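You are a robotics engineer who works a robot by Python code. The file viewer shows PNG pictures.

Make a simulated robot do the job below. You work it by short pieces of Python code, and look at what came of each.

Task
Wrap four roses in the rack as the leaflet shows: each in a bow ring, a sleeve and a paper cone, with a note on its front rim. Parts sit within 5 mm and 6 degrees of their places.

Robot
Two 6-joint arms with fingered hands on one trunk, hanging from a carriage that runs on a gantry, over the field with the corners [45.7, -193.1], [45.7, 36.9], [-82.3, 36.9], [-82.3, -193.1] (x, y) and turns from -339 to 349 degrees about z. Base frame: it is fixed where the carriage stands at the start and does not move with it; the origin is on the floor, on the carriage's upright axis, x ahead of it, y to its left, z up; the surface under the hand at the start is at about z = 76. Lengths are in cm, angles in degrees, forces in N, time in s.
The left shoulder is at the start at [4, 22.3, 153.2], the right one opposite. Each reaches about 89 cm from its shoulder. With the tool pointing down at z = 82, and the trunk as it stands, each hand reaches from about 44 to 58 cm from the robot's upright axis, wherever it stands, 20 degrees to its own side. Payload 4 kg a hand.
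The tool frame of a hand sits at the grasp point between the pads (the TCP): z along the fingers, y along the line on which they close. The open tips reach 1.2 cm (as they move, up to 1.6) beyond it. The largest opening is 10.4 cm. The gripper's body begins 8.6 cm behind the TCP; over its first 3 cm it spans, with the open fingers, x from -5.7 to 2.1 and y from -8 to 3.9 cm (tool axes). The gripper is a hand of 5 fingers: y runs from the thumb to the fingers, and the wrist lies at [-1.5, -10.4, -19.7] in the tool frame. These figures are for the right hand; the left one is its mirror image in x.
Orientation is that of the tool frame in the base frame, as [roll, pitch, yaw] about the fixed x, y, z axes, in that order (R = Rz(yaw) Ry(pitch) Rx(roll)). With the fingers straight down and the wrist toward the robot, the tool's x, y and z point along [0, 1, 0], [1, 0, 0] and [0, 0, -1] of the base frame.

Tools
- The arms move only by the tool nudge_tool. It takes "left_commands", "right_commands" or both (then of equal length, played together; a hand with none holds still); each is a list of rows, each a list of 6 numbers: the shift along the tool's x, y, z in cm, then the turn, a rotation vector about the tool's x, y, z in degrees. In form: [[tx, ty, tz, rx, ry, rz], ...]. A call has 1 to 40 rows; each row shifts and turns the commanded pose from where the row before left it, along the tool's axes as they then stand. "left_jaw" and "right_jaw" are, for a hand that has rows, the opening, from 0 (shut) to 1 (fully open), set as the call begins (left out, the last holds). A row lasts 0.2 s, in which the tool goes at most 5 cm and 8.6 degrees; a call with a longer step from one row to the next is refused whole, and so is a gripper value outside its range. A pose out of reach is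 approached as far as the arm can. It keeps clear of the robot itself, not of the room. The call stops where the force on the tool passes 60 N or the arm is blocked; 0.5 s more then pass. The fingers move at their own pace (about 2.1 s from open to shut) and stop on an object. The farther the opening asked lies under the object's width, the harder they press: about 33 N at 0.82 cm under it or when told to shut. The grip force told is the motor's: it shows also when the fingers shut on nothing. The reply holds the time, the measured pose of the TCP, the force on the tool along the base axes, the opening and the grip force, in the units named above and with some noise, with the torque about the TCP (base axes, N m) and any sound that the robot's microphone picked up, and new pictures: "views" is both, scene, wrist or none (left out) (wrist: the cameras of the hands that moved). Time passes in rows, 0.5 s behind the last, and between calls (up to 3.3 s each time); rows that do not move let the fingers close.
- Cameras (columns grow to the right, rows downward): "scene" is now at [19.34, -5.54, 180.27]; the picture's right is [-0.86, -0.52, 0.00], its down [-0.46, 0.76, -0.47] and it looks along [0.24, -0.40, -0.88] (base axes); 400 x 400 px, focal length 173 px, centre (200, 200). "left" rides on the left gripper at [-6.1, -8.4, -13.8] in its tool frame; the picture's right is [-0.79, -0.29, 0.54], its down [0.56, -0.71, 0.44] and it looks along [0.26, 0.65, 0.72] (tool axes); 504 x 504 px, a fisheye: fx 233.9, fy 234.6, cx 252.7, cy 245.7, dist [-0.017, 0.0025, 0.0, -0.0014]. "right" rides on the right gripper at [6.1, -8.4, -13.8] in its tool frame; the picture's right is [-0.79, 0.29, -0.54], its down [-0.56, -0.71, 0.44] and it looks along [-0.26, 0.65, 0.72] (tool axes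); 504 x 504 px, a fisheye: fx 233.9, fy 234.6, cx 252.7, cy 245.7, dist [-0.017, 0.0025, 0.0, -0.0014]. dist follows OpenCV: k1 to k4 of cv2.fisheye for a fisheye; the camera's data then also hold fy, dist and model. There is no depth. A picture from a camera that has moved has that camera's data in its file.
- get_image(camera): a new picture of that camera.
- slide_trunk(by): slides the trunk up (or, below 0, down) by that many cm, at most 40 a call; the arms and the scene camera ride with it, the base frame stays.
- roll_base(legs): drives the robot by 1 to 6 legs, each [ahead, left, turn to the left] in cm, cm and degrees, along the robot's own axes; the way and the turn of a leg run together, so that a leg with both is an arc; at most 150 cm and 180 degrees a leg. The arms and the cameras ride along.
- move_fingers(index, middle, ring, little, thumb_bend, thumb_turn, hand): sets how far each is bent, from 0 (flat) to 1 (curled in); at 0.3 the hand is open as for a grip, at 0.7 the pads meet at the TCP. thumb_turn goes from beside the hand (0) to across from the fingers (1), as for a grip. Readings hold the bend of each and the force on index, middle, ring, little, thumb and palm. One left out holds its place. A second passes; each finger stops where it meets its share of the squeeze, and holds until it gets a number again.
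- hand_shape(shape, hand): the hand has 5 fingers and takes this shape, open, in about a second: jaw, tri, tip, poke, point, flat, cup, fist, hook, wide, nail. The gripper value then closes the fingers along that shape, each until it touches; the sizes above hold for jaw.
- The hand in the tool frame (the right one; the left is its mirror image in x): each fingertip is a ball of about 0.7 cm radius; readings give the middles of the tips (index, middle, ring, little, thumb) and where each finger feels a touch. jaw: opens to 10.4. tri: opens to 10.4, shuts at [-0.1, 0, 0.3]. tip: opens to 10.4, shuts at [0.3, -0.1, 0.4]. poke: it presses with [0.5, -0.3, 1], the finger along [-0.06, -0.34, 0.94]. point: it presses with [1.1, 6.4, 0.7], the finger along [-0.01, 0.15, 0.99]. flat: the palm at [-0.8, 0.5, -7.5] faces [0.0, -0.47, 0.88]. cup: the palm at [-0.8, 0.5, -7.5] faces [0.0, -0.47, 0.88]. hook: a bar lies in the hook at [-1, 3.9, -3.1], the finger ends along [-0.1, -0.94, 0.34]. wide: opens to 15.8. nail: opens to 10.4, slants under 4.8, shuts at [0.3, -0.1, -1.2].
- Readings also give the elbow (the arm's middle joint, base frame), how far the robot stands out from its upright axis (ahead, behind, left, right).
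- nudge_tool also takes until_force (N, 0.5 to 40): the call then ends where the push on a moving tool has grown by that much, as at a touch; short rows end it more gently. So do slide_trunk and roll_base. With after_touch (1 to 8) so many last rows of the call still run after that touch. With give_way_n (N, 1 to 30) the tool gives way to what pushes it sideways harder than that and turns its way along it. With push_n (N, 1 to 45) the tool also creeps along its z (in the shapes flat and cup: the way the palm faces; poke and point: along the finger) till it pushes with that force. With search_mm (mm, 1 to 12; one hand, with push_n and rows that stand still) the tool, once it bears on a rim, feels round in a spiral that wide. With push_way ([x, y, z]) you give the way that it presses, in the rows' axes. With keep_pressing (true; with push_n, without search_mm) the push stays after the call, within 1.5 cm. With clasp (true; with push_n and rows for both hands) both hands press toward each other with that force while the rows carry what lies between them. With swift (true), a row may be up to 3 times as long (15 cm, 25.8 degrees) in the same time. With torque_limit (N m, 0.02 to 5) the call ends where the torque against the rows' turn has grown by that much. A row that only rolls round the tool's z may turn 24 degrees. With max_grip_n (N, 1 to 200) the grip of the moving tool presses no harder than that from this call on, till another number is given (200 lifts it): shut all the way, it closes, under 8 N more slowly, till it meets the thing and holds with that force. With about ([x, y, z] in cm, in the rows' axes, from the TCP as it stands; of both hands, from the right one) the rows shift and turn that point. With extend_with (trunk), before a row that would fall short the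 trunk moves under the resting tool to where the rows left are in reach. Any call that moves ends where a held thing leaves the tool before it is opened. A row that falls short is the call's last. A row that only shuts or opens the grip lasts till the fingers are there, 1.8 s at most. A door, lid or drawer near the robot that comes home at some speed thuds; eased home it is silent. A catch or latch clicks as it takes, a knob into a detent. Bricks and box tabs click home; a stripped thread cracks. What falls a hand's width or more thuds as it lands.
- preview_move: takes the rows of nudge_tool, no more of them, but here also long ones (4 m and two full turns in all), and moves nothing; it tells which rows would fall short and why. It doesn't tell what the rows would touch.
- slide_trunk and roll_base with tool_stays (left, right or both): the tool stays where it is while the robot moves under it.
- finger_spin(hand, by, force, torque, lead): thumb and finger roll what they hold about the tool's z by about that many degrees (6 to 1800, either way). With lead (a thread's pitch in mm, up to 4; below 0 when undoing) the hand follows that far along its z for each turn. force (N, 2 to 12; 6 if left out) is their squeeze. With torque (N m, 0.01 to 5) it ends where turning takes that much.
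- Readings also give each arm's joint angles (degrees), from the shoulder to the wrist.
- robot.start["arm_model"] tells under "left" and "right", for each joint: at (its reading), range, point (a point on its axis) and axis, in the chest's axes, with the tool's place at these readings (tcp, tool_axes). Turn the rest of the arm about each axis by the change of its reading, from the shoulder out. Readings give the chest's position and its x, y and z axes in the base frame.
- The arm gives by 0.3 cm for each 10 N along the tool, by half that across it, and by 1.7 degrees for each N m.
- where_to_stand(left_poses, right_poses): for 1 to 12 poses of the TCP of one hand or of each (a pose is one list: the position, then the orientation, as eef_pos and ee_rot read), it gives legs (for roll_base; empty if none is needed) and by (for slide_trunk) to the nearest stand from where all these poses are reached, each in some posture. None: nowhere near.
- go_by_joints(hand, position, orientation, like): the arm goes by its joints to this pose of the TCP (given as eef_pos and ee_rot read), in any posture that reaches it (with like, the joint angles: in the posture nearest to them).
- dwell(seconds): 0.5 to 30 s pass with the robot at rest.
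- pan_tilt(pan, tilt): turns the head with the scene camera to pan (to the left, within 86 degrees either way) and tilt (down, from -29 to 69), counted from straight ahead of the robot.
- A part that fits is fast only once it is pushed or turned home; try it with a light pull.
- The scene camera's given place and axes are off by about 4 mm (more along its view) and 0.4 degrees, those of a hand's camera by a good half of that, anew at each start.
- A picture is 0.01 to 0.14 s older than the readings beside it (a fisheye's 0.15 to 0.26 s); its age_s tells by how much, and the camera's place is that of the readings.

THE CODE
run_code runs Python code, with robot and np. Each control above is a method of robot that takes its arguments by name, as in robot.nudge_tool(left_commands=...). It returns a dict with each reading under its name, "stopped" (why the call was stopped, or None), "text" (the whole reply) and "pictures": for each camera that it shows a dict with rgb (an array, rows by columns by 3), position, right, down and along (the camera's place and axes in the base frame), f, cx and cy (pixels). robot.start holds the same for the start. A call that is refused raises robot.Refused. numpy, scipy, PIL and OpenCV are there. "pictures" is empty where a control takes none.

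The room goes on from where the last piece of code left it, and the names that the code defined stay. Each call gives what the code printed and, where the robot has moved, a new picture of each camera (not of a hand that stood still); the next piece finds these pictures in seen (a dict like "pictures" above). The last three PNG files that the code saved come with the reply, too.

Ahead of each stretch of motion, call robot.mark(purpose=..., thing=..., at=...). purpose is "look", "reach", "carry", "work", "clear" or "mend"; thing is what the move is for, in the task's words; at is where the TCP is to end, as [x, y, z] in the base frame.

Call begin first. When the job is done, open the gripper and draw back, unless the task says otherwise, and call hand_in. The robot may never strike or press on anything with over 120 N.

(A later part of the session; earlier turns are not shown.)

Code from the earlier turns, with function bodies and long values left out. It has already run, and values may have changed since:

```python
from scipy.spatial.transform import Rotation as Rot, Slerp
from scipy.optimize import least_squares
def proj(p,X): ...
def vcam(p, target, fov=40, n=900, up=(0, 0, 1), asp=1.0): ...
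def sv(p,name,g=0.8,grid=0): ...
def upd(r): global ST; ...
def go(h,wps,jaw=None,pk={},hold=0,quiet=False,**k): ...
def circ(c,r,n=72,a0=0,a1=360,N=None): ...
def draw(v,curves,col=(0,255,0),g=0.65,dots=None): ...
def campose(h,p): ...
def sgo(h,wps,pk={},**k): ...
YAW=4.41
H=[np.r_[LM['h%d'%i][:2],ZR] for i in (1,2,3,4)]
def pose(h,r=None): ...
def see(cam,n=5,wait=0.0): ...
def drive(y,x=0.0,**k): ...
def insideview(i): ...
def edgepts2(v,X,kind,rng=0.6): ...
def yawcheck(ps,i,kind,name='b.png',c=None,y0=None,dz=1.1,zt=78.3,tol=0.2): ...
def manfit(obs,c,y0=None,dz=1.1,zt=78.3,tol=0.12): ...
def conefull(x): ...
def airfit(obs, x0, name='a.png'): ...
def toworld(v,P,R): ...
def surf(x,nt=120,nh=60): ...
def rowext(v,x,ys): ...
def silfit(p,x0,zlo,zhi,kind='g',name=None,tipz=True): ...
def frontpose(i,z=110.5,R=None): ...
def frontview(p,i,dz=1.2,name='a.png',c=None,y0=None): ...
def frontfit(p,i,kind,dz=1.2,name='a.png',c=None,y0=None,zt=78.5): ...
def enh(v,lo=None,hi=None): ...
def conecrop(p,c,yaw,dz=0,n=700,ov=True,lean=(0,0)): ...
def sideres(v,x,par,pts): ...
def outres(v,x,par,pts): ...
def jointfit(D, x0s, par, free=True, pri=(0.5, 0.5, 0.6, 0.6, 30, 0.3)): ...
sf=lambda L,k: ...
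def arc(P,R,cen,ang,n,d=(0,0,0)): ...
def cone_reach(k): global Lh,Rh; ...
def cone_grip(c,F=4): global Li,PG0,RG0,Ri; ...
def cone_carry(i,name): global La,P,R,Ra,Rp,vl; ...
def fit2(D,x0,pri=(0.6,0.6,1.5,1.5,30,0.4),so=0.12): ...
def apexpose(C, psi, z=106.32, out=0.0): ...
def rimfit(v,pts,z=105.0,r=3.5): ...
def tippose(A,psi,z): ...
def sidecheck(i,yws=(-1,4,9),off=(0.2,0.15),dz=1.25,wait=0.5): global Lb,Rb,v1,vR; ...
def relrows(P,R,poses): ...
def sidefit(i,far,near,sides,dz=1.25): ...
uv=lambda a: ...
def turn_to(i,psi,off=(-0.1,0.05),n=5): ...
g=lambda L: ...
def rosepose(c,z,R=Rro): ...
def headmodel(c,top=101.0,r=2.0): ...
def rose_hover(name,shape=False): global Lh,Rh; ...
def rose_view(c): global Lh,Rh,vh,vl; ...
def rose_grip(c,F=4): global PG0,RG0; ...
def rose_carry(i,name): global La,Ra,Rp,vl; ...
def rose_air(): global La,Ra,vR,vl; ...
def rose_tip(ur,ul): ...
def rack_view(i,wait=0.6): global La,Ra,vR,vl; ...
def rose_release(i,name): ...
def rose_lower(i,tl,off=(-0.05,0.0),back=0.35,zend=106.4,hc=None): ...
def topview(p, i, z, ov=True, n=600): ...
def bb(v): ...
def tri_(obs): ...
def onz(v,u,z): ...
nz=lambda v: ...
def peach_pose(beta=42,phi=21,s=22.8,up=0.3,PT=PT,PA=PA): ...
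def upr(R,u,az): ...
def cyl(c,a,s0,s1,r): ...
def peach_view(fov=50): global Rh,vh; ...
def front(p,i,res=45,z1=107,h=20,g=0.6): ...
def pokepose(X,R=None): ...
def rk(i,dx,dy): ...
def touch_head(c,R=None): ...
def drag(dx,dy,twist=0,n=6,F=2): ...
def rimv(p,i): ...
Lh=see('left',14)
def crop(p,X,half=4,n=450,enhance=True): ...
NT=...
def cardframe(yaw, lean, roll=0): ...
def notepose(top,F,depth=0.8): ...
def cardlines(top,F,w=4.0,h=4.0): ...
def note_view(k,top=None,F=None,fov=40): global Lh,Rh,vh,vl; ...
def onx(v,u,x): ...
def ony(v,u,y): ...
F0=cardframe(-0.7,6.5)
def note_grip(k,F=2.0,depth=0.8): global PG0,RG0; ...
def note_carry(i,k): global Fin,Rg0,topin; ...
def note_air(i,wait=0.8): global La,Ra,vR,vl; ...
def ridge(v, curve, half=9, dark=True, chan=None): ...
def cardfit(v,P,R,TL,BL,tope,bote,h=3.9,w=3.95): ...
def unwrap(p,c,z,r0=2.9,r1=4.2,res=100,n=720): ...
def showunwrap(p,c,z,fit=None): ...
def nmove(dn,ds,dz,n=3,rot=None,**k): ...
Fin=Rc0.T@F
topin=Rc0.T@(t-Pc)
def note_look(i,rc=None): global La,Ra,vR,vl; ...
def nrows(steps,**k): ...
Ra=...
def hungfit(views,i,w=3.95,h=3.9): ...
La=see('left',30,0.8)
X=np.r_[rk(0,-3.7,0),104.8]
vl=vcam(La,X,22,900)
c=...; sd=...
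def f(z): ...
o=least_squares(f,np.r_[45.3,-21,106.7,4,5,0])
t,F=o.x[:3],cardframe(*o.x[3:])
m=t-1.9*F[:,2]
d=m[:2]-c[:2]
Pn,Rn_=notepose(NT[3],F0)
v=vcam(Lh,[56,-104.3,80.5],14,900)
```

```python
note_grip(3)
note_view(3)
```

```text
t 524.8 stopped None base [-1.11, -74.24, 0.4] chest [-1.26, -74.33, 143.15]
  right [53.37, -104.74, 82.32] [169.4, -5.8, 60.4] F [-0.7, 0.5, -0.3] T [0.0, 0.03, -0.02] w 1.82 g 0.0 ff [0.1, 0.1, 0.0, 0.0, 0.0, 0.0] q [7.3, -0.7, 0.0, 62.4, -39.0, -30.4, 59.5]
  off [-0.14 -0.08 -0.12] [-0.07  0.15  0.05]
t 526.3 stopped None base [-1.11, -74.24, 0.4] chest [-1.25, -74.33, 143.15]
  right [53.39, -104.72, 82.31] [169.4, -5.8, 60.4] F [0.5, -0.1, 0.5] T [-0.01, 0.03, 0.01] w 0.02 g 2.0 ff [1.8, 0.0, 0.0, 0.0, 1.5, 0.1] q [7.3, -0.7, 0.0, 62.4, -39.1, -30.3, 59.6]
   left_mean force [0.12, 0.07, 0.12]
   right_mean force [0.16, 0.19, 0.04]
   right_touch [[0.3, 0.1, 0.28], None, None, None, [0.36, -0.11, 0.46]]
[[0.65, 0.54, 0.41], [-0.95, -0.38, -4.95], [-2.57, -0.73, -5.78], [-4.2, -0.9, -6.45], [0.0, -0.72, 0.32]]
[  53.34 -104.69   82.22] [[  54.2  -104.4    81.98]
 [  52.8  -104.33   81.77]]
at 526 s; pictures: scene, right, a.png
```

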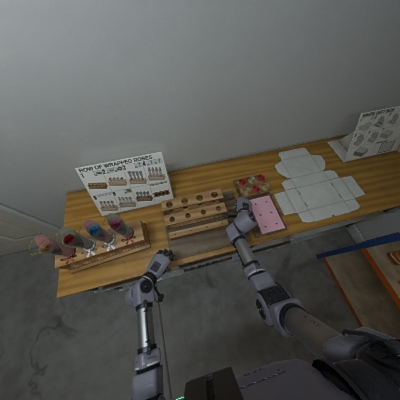

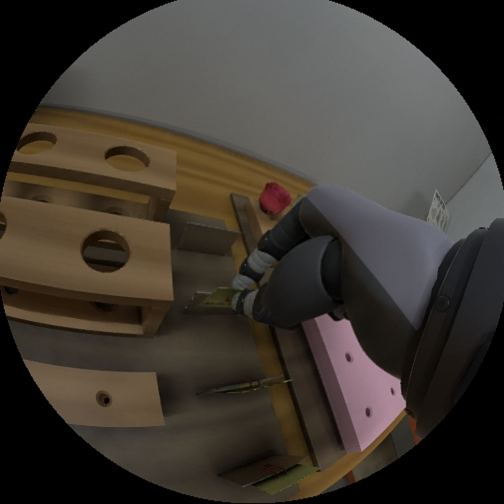

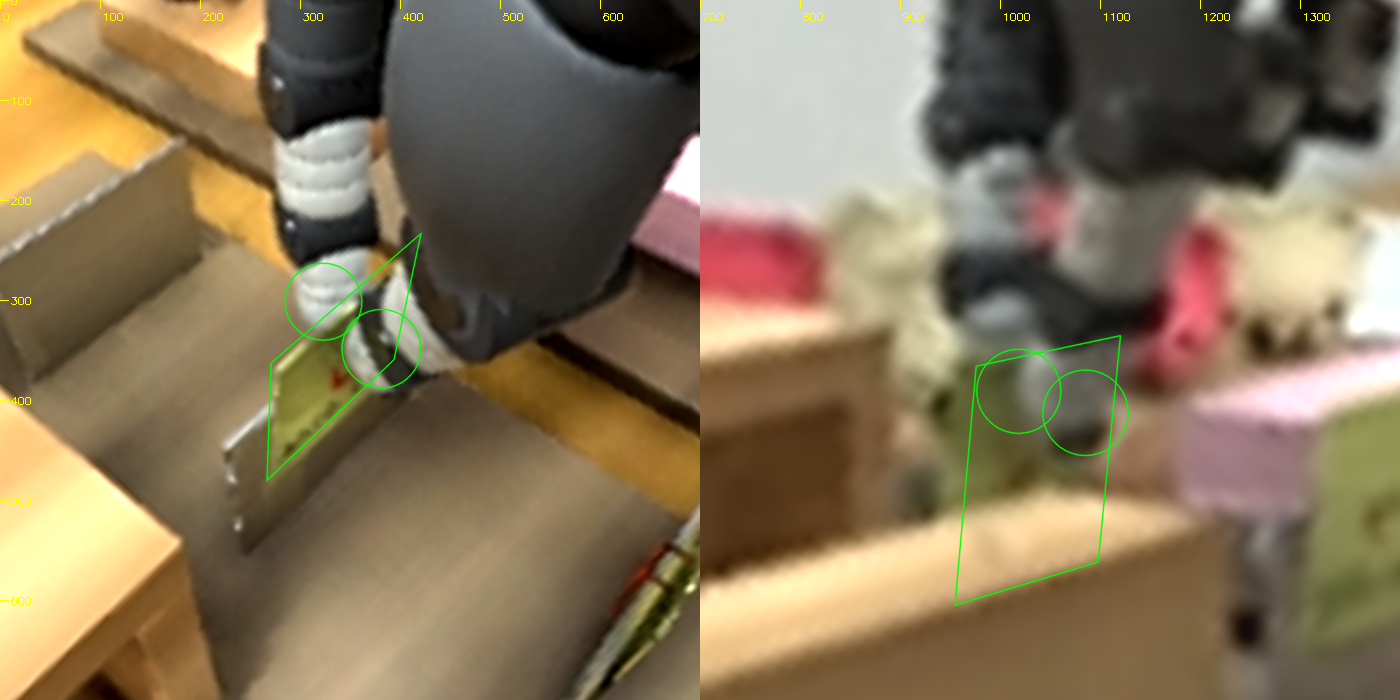

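```python
note_carry(1,3)
```

```text
right 11 rows; err 0.0 qmin [  0.  -3.   0.  74. -32. -85.  21.] qmax [  5.  -1.   0. 127. -17. -38.  50.] maxstep 7.2 end [  3.  -3.   0. 127. -17. -85.  21.]
t 530.4 stopped None base [-1.11, -74.24, 0.4] chest [-1.26, -74.33, 143.15]
  right [45.48, -104.21, 110.19] [170.2, -5.9, 65.2] F [0.5, 0.1, 0.0] T [0.03, 0.01, -0.01] w 0.02 g 2.3 ff [1.4, 0.0, 0.1, 0.0, 1.6, 0.0] q [2.2, -3.0, 0.0, 128.0, -16.6, -84.5, 21.3]
   right_touch [[0.29, 0.07, 0.33], None, None, None, [0.32, -0.11, 0.22]]
  off [-0.28 -0.   -0.01] [ 0.35 -0.18 -0.14]
drive [-1.34, -0.18, 0.5] None 534.7
[ 45.5  -30.23 110.25] [170.17  -5.89  64.98] [1.4, 0.0, 0.0, 0.0, 1.6, 0.0] [[0.65, 0.54, 0.41], [-0.95, -0.38, -4.95], [-2.57, -0.73, -5.78], [-4.2, -0.9, -6.45], [0.0, -0.72, 0.32]]
at 535 s; pictures: scene, right, left, a.png, b.png
```

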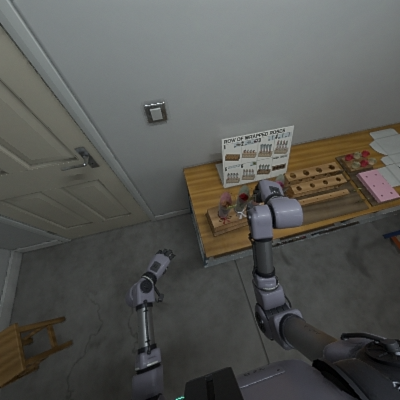

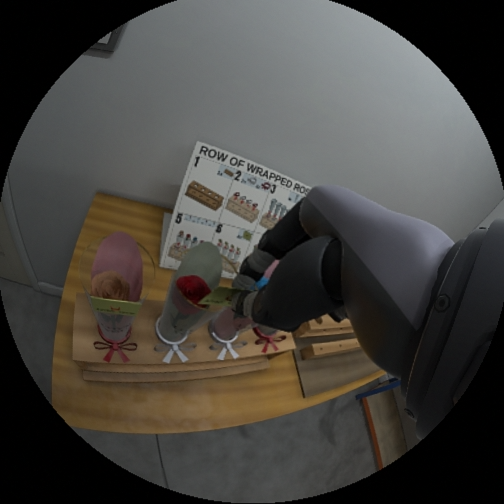

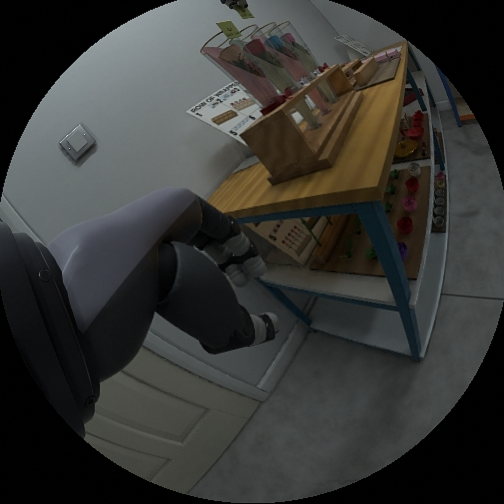

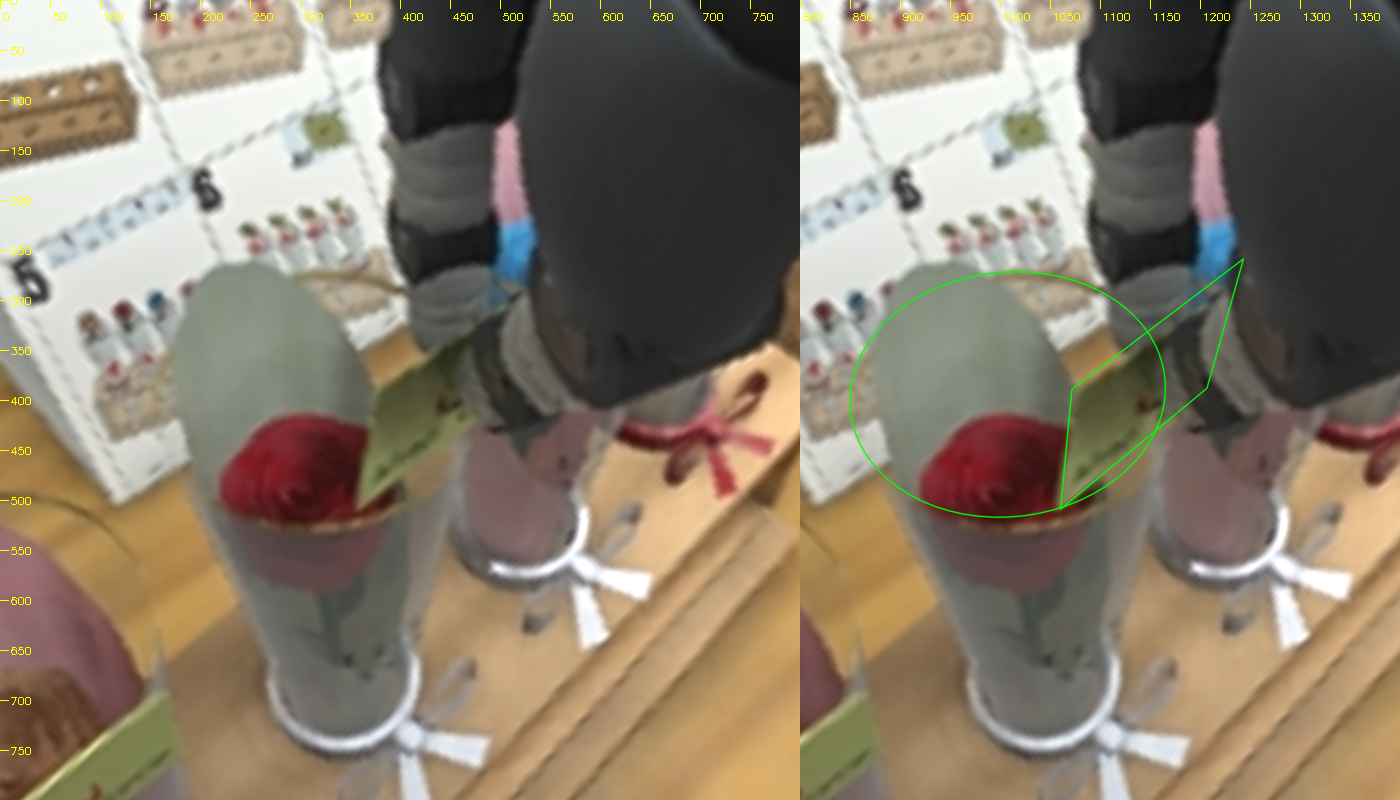

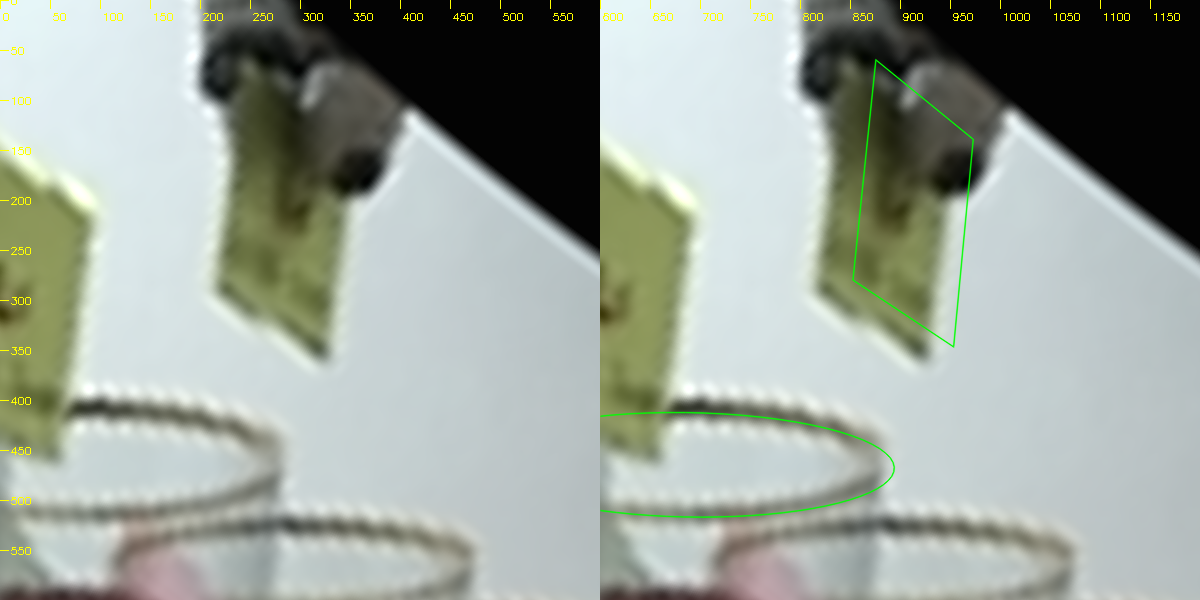

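```python
P,R=campose('right',Ra['raw']);top=P+R@topin;F=R@Fin
vR=vcam(Ra,np.r_[rk(1,-1.2,0.3),105.6],27,1000);sv(draw(enh(vR),[],g=1),'a.png',1,50)
vl=vcam(La,top-[-0.5,0,3.5],9,900);sv(draw(enh(vl),[],g=1),'b.png',1,50)
```

```text
at 535 s; pictures: a.png, b.png
```

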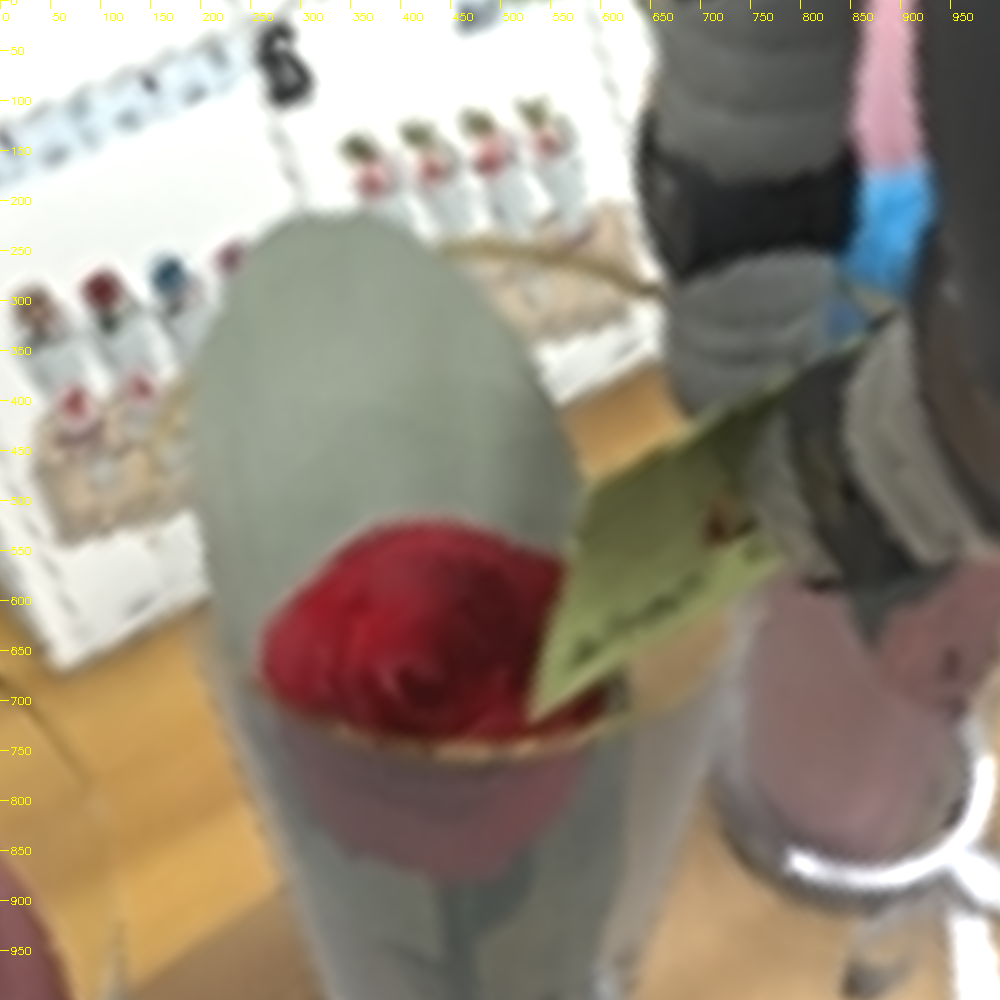

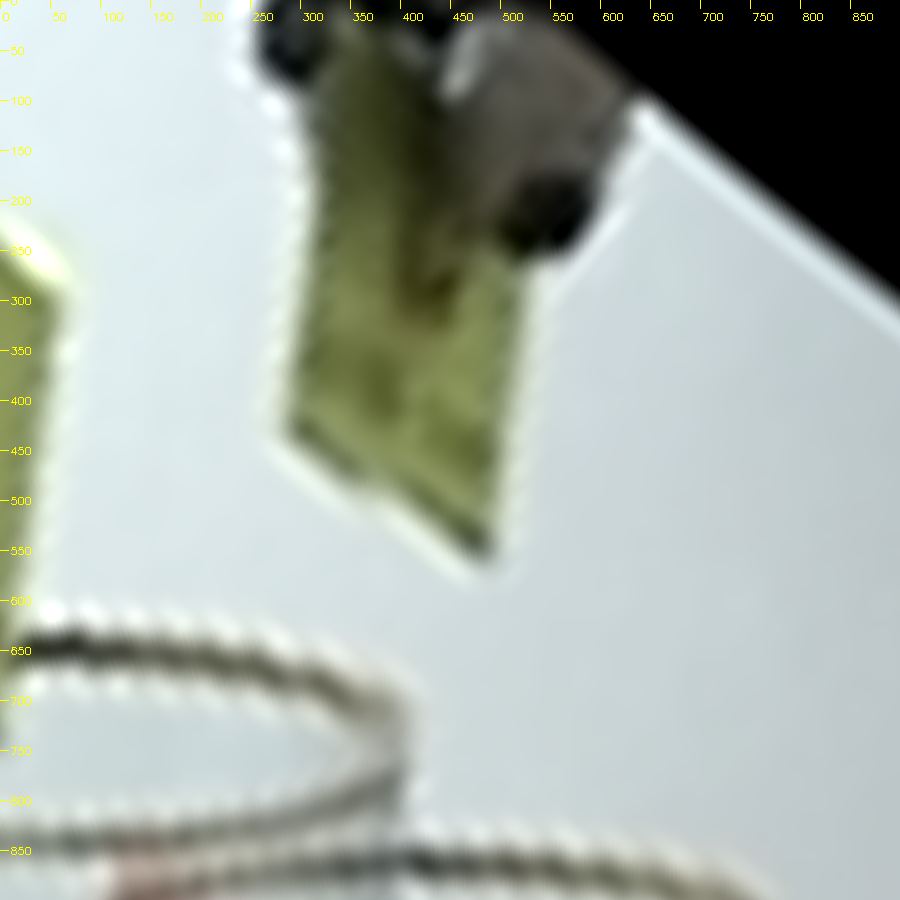

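```python
def cardfit2(v,P,R,TL,BL,tope,bote,vl,LB,RB,lefte,righte,h=3.9,w=3.95,s=3.0):
    W=P+R@np.array([0.3,-0.1,0.37]);F_=R@Fin;t_=P+R@topin
    def un(z): return t_+z[:3],Rot.from_rotvec(np.radians(z[3:6])).as_matrix()@F_
    def ed(a,b,L,sg):
        n_=np.array([b[1]-a[1],a[0]-b[0]]);n_/=np.linalg.norm(n_);return [(np.array(q)-a)@n_/sg for q in L]
    def f(z):
        t,F=un(z);c=proj(v,cardlines(t,F,w,h)[0]);o=list((c[0]-TL)/(1.5*s))+list((c[3]-BL)/(1.5*s))+ed(c[0],c[1],tope,s)+ed(c[3],c[2],bote,s)
        c=proj(vl,cardlines(t,F,w,h)[0])+z[6:8]
        o+=list((c[3]-LB)/7)+list((c[2]-RB)/7)+ed(c[0],c[3],lefte,5)+ed(c[1],c[2],righte,5)
        return np.r_[o,(W-t)@F[:,0]/0.1,z[:3]/[0.3,0.4,0.15],z[3:6]/3]
    o=least_squares(f,np.zeros(8));t,F=un(o.x);print('card shift',o.x,'res',o.fun.round(1),'\ntop',t,'bottom',t-h*F[:,2],'yaw,lean,roll',np.degrees([np.arctan2(F[1,0],F[0,0]),np.arcsin(F[2,0]),np.arcsin(F[2,1])]))
    return t,F
t,F=cardfit2(vR,P,R,(583,490),(527,724),[(650,453),(720,413),(850,345)],[(600,678),(700,617),(770,572)],vl,(286,437),(490,568),[(312,200),(298,330)],[(531,280),(505,450)])
rp=[(450,246),(500,248),(560,260),(620,280),(660,297),(185,385),(160,435),(300,718),(350,737),(420,749),(490,751),(560,742),(620,725),(690,700)]
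c,sd=rimfit(vR,rp,z=104.9);print(c,sd,H[1])
sv(draw(enh(vR),cardlines(t,F,3.95,3.9)+[circ(np.r_[c[:2],104.9],c[2])],g=1),'a.png',1,50)
```

```text
card shift [ -0.11   0.04  -0.01   1.15  -2.12  -3.45 -59.83  20.53] res [ 0.  -0.  -0.4 -0.6  0.   0.4 -0.6 -0.3  0.1  1.  -0.5  0.4 -0.2 -0.5 -1.1 -0.1  0.7  0.1 -0.1 -0.4  0.1 -0.1  0.4 -0.7 -1.1] 
top [ 45.41 -29.79 110.76] bottom [ 45.95 -29.69 106.9 ] yaw,lean,roll [0.34 8.05 1.42]
[ 49.94 -29.85   3.6 ] 0.045257205242965955 [ 50.26 -29.82  87.98]
at 535 s; pictures: a.png
```

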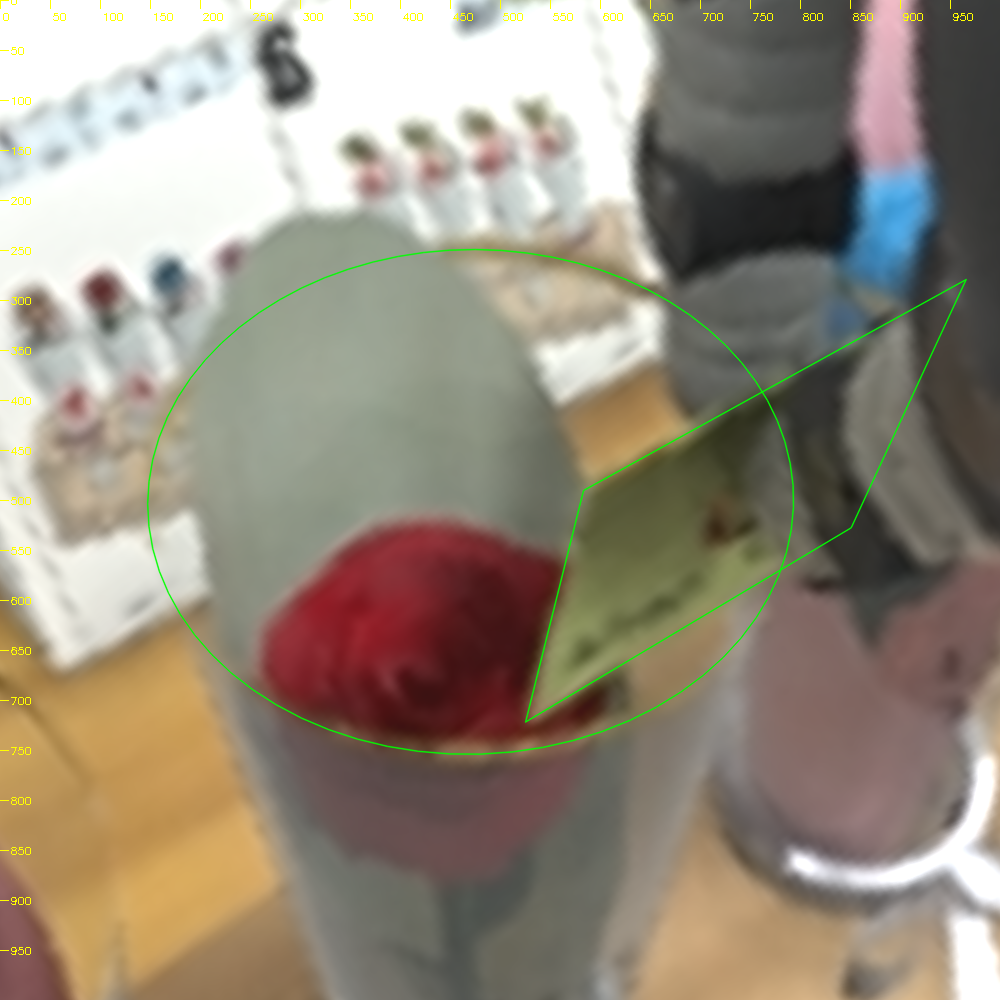

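```python
Fin=R.T@F;topin=R.T@(t-P)
def napproach(rc,rr,gap=0.26,zb=105.2,Ft=None,share=0.9):
    global RC
    RC=np.array(rc[:2]);Ft=cardframe(YAW,6.0) if Ft is None else Ft
    P,R=campose('right',Ra['raw']);t=P+R@topin;F=R@Fin
    rot=Rot.from_matrix(Ft@F.T).as_rotvec()*share;M=Rot.from_rotvec(rot).as_matrix()
    cm=t-1.9*F[:,2];b=cm-2.0*(M@F)[:,2];tg=np.r_[RC-(rr+gap)*uv(YAW),zb];d=tg-b
    print('target',tg,'d',d,'rot',np.degrees(rot))
    return nmove(d[:2]@uv(YAW),d[:2]@uv(YAW+90),d[2],4,rot=np.degrees(rot))
r=napproach(c,3.58)
note_look(1,RC)
```

```text
target [ 46.12 -30.14 105.2 ] d [ 0.23 -0.42 -1.69] rot [-1.35  1.79  3.51]
t 535.8 stopped None base [-1.34, -0.15, 0.5] chest [-1.23, -0.17, 143.13]
  right [45.81, -30.64, 108.56] [171.4, -4.1, 68.3] F [-0.1, -0.4, 1.4] T [0.03, 0.02, 0.0] w 0.02 g 2.1 ff [1.5, 0.0, 0.1, 0.1, 1.6, 0.0] q [1.6, -0.6, 0.0, 125.8, -13.4, -83.3, 19.7]
   right_touch [[0.29, -0.09, 0.31], None, None, None, [0.27, -0.05, 0.25]]
card bottom [ 46.21 -30.1  105.05] front of nominal rim [ 46.72 -30.09] [1.5, 0.0, 0.1, 0.1, 1.6, 0.0]
at 536 s; pictures: scene, right, a.png, b.png
```

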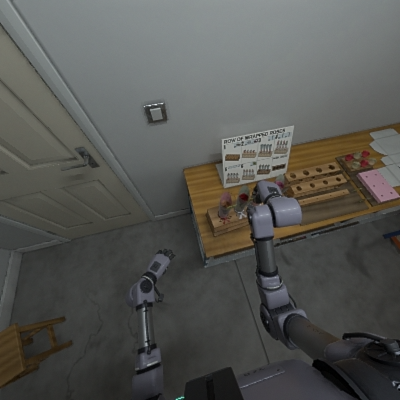

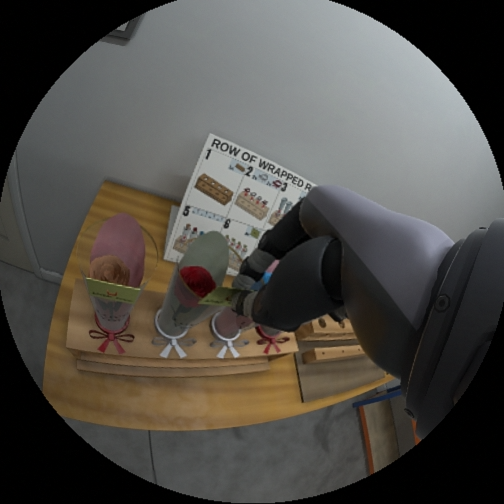

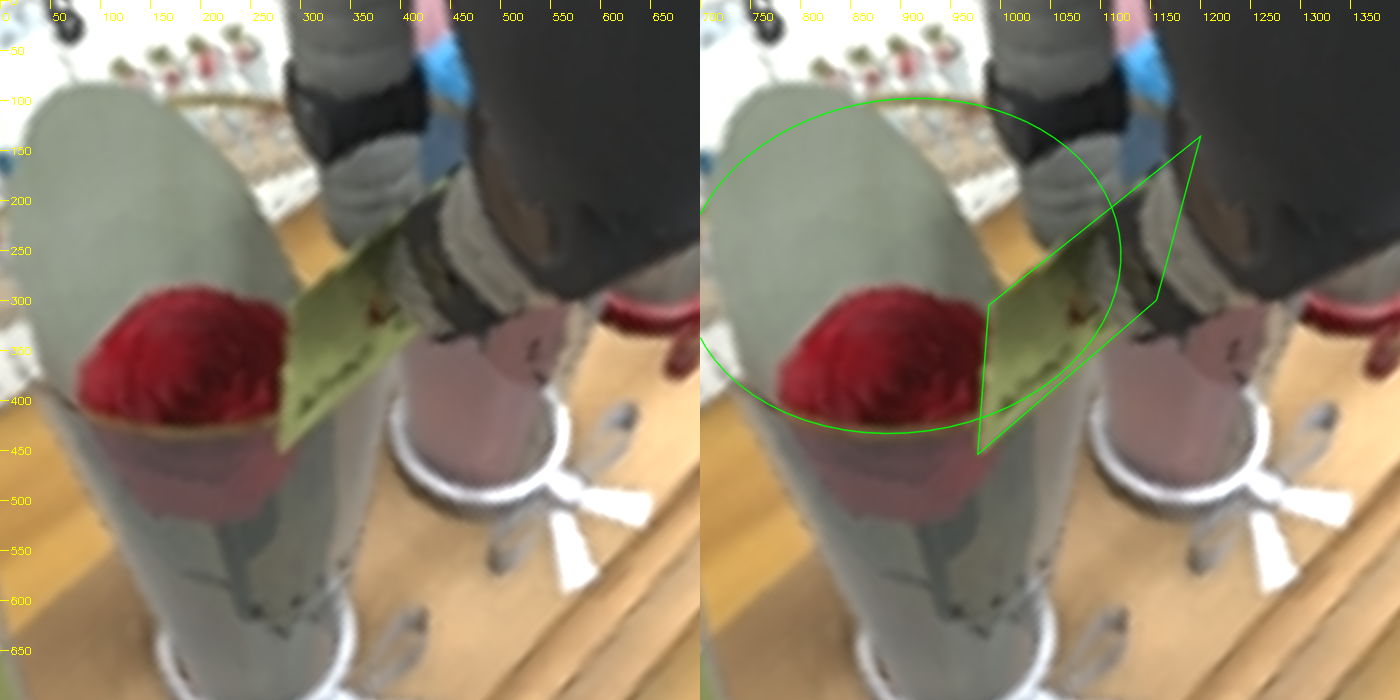

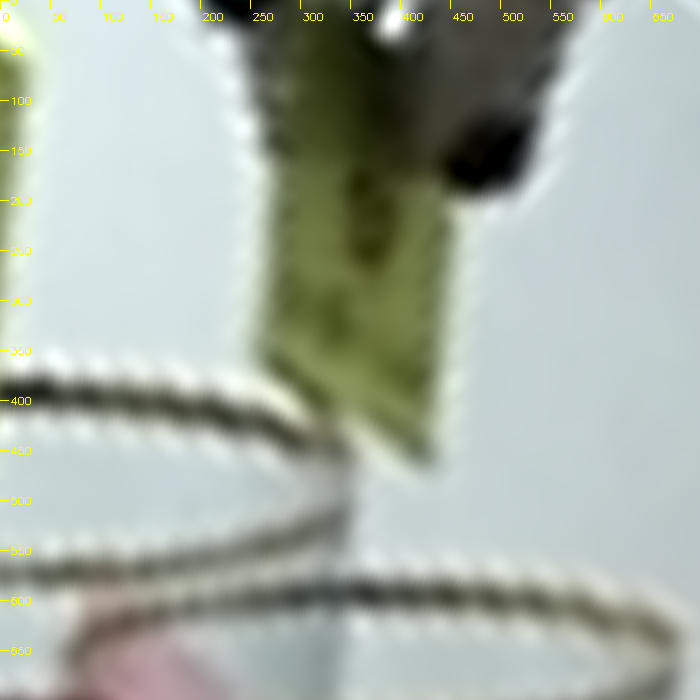

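```python
r=nrows([(0.02,0,-0.2)]*4,until_force=1.5)
note_look(1,RC)
```

```text
t 537.2 stopped None base [-1.34, -0.15, 0.5] chest [-1.23, -0.17, 143.13]
  right [45.85, -30.6, 107.66] [171.4, -4.1, 68.3] F [-0.8, 0.9, 0.2] T [-0.01, 0.01, 0.01] w 0.02 g 2.4 ff [1.5, 0.0, 0.0, 0.0, 1.5, 0.0] q [0.9, -0.5, 0.0, 124.8, -13.4, -81.6, 20.2]
   right_touch [[0.29, 0.02, 0.34], None, None, None, [0.37, -0.14, 0.32]]
card bottom [ 46.21 -30.23 104.31] front of nominal rim [ 46.72 -30.09] [1.5, 0.0, 0.0, 0.0, 1.5, 0.0]
at 537 s; pictures: scene, right, a.png, b.png
```

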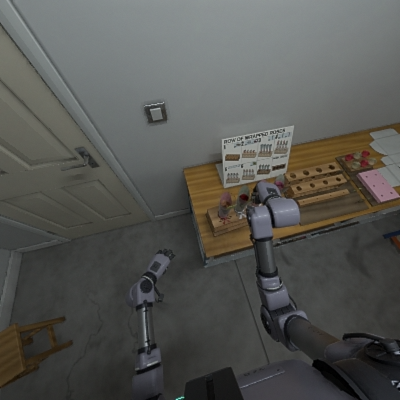

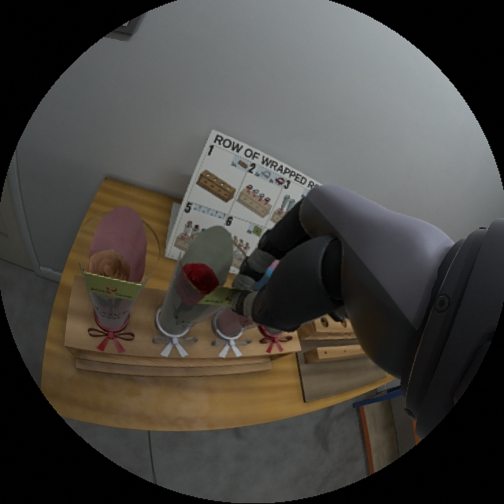

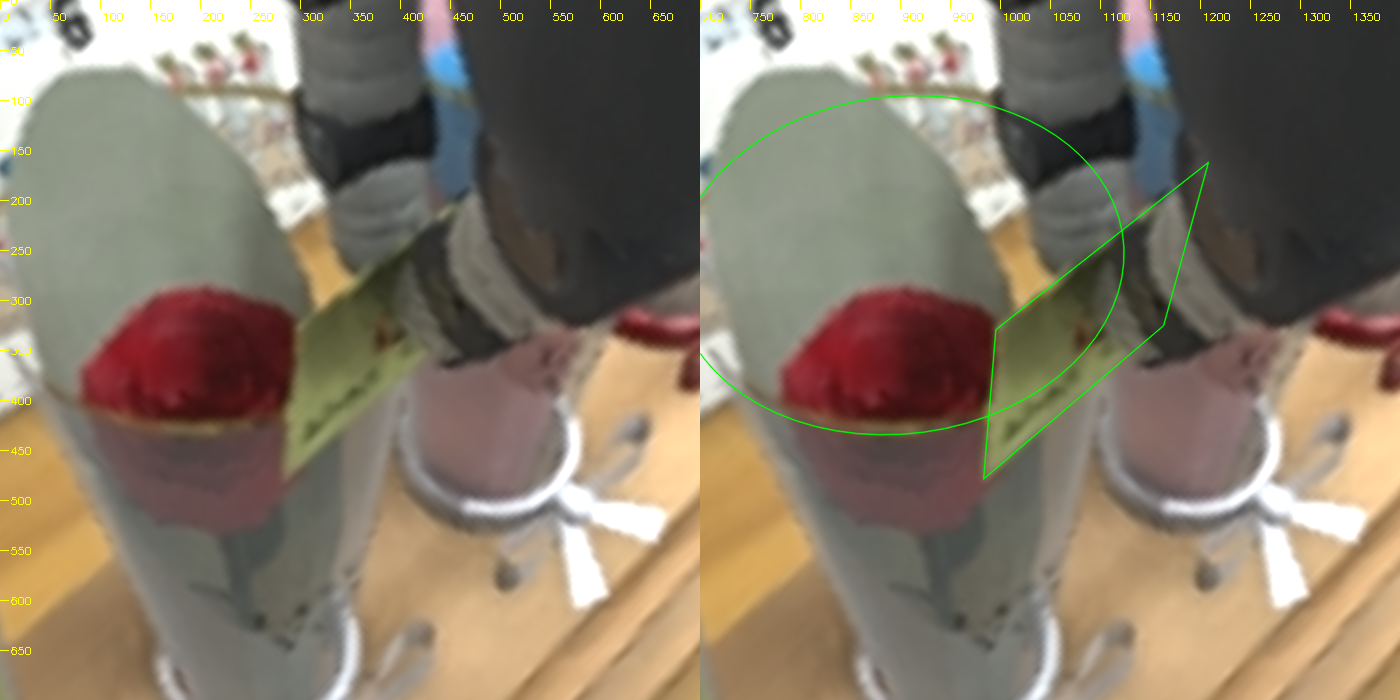

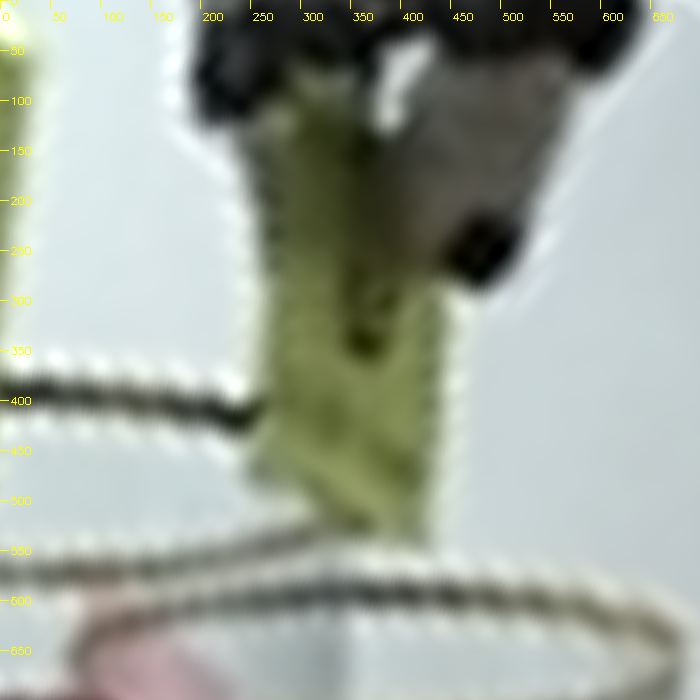

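```python
r=nrows([(0.03,0,-0.3)]*3+[(0.008,0,-0.08)]*10,until_force=1.3)
note_look(1,RC)
```

```text
t 540.4 stopped stopped in row 13 (right hand): the force on the tool changed by as much as was asked; the commanded pose now lies on the row's line, as far along as the tool got base [-1.34, -0.15, 0.5] chest [-1.24, -0.17, 143.13]
  right [45.96, -30.62, 106.12] [171.4, -4.1, 68.3] F [-0.3, 0.2, 0.6] T [0.01, 0.01, -0.01] w 0.02 g 2.2 ff [1.4, 0.0, 0.0, 0.0, 1.3, 0.0] q [-0.3, -0.4, 0.0, 122.8, -13.4, -78.6, 21.0]
   right_touch [[0.46, 0.05, 0.37], None, None, None, [0.29, -0.09, 0.34]]
card bottom [ 46.3  -30.16 102.87] front of nominal rim [ 46.72 -30.09] [1.4, 0.0, 0.0, 0.0, 1.3, 0.0]
at 540 s; pictures: scene, right, a.png, b.png
```

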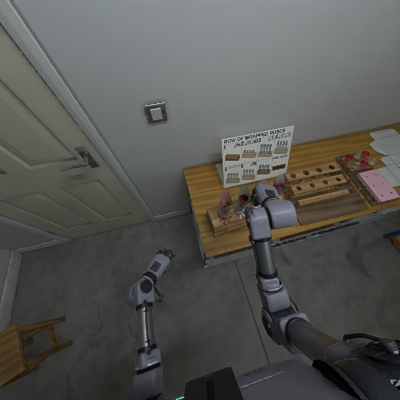

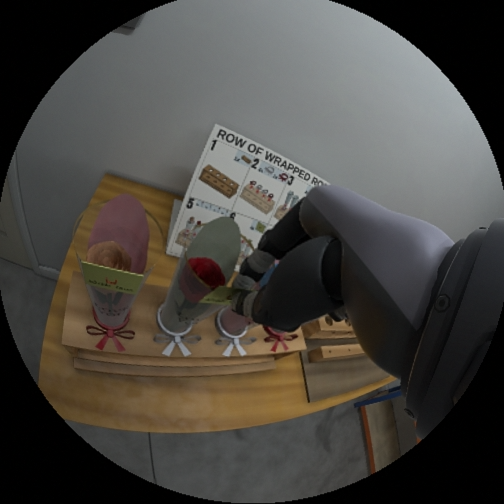

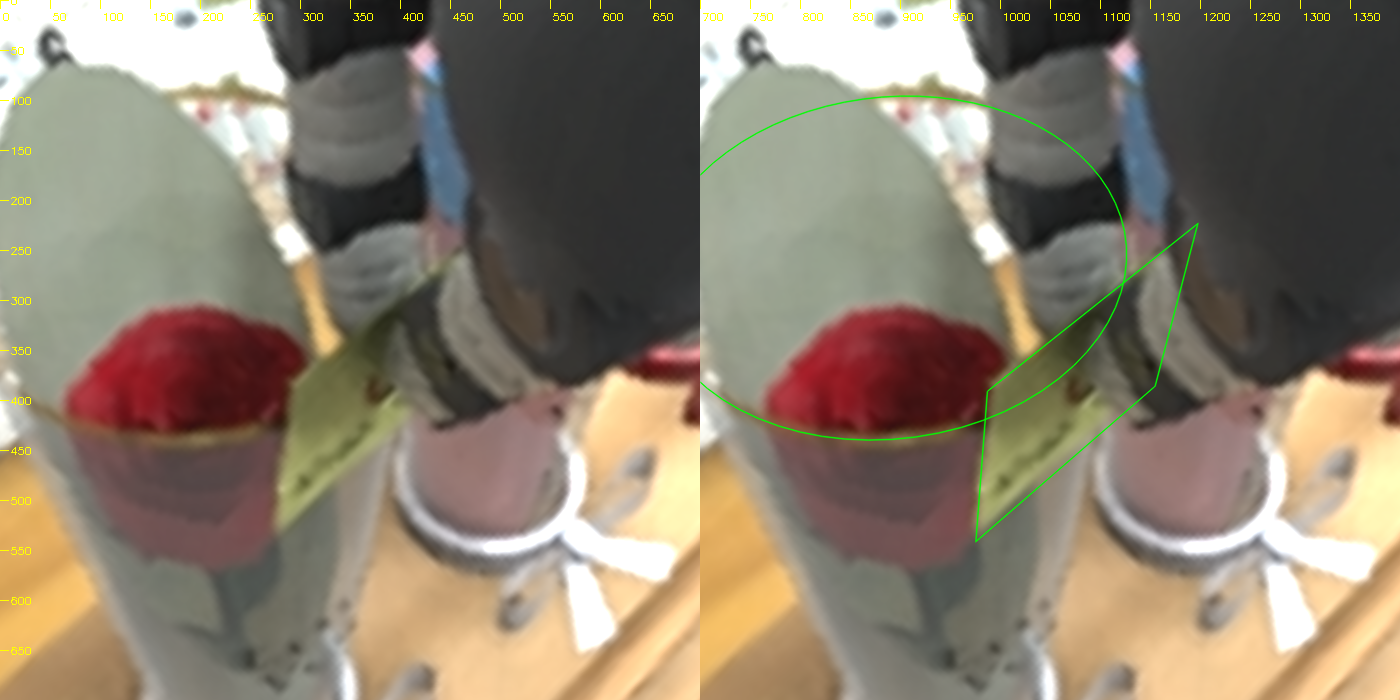

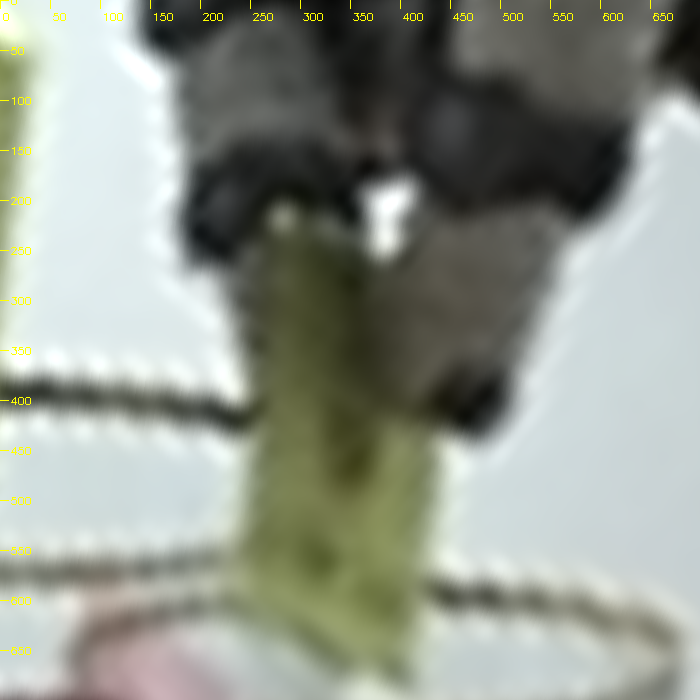

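```python
def note_release(i):
    global Ra,La,vR,vl
    P,R=pose('right')
    robot.mark(purpose='clear',thing='note',at=[round(P[0]-0.2,1),round(P[1],1),111.0])
    r=upd(robot.nudge_tool(right_commands=[[0]*6]*3,right_jaw=0.15,max_grip_n=200));print(r['right_width'],r['right_finger forces'])
    r=go('right',[([P[0]-0.25,P[1],111.0],R)],pk=dict(v=1.2))
    Ra=see('right',24,0.8);La=see('left',30)
    X=np.r_[rk(i,-3.7,0),104.8]
    vR=vcam(Ra,X,18,700);vl=vcam(La,X,10,700)
    sv(np.hstack([draw(enh(vR),[],g=1),draw(enh(vl),[],g=1)]),'b.png',1,50)
    sv(np.hstack([topview(Ra,j,104.9,n=500) for j in range(max(0,i-2),i+1)]),'a.png',1,50)
note_release(1)
```

```text
1.75 [0.0, 0.1, 0.0, 0.0, 0.1, 0.0]
t 543.8 stopped None base [-1.34, -0.15, 0.5] chest [-1.23, -0.17, 143.13]
  right [45.67, -30.66, 111.01] [171.4, -4.1, 68.3] F [-0.7, 0.0, 0.1] T [-0.01, -0.01, -0.05] w 1.75 g 0.1 ff [0.0, 0.0, 0.0, 0.0, 0.0, 0.1] q [4.5, -0.6, 0.0, 128.1, -13.3, -88.4, 18.6]
  off [ 0.04 -0.04 -0.06] [-0.04  0.04 -0.01]
at 544 s; pictures: scene, right, b.png, a.png
```

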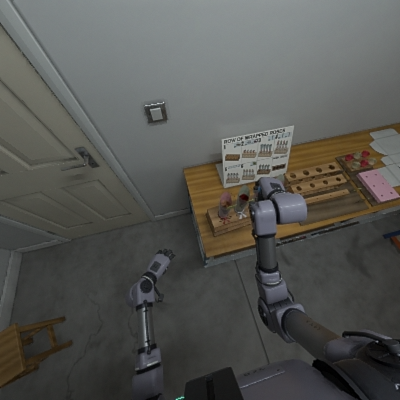

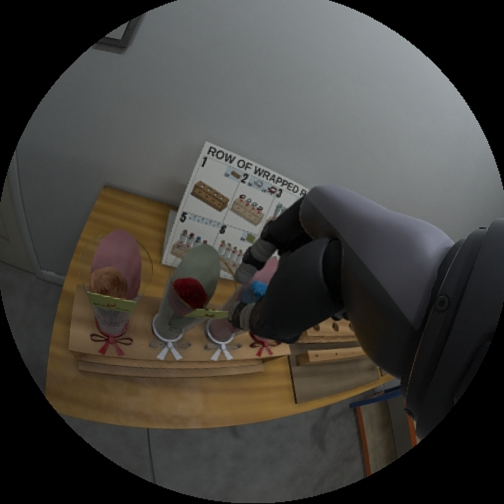

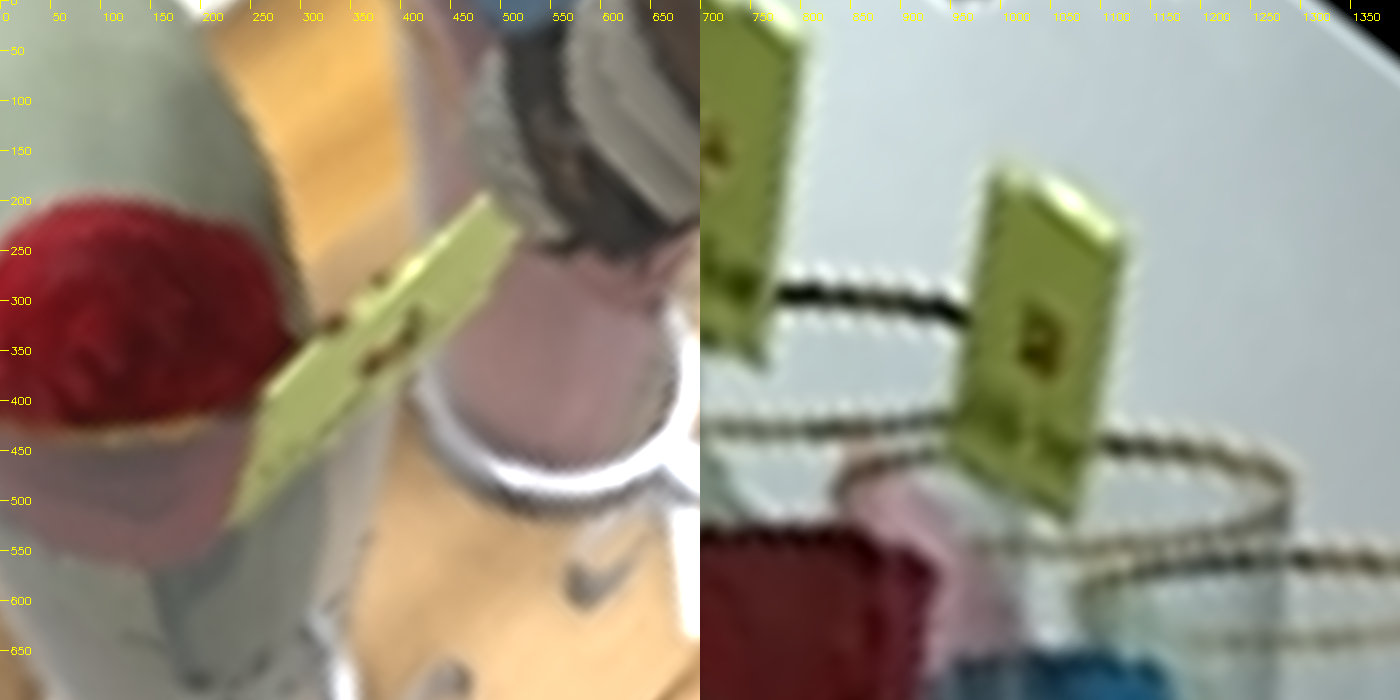

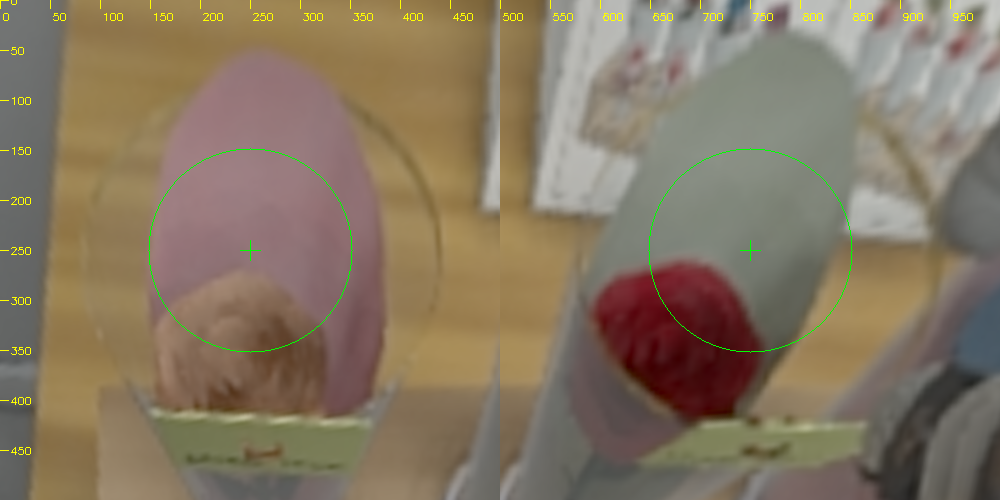

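```python
t,F=hungfit([(vR,{0:(264,393),3:(226,527)},{0:[(330,333),(410,262),(480,198)],2:[(330,438),(420,362),(480,305)]},3,False),(vl,{0:(291,168),1:(428,238),2:(372,527),3:(243,448)},{},5,True)],1)
i1=np.hstack([draw(enh(vR),cardlines(t,F,3.95,3.9)+[circ(np.r_[RC,104.9],3.58)],g=1,col=(255,0,0)),draw(enh(vl),cardlines(t,F,3.95,3.9),g=1,col=(255,0,0))]);sv(i1,'b.png',1,50)
X=np.r_[rk(0,-3.7,0),104.8]
vR0=vcam(Ra,X,18,700);vl0=vcam(La,X,10,700)
sv(np.hstack([draw(enh(vR0),[],g=1),draw(enh(vl0),[],g=1)]),'a.png',1,50)
print(Ra['position'],La['position'])
```

```text
top [ 46.   -30.42 106.79] mid [ 46.36 -30.4  104.93] yaw lean roll [ 3.1  10.91 -0.07] sd [0.05 0.04 0.09 0.46 0.32 0.5 ] res [-0.1 -0.3 -1.   0.2  1.1 -0.2  0.2  1.1 -0.   1.   0.1  1.4 -1.4 -0.2  0.4  1.5 -1.2  0.4  2.4]
[ 38.11 -22.36 123.78] [22.   13.78 91.29]
at 544 s; pictures: b.png, a.png
```

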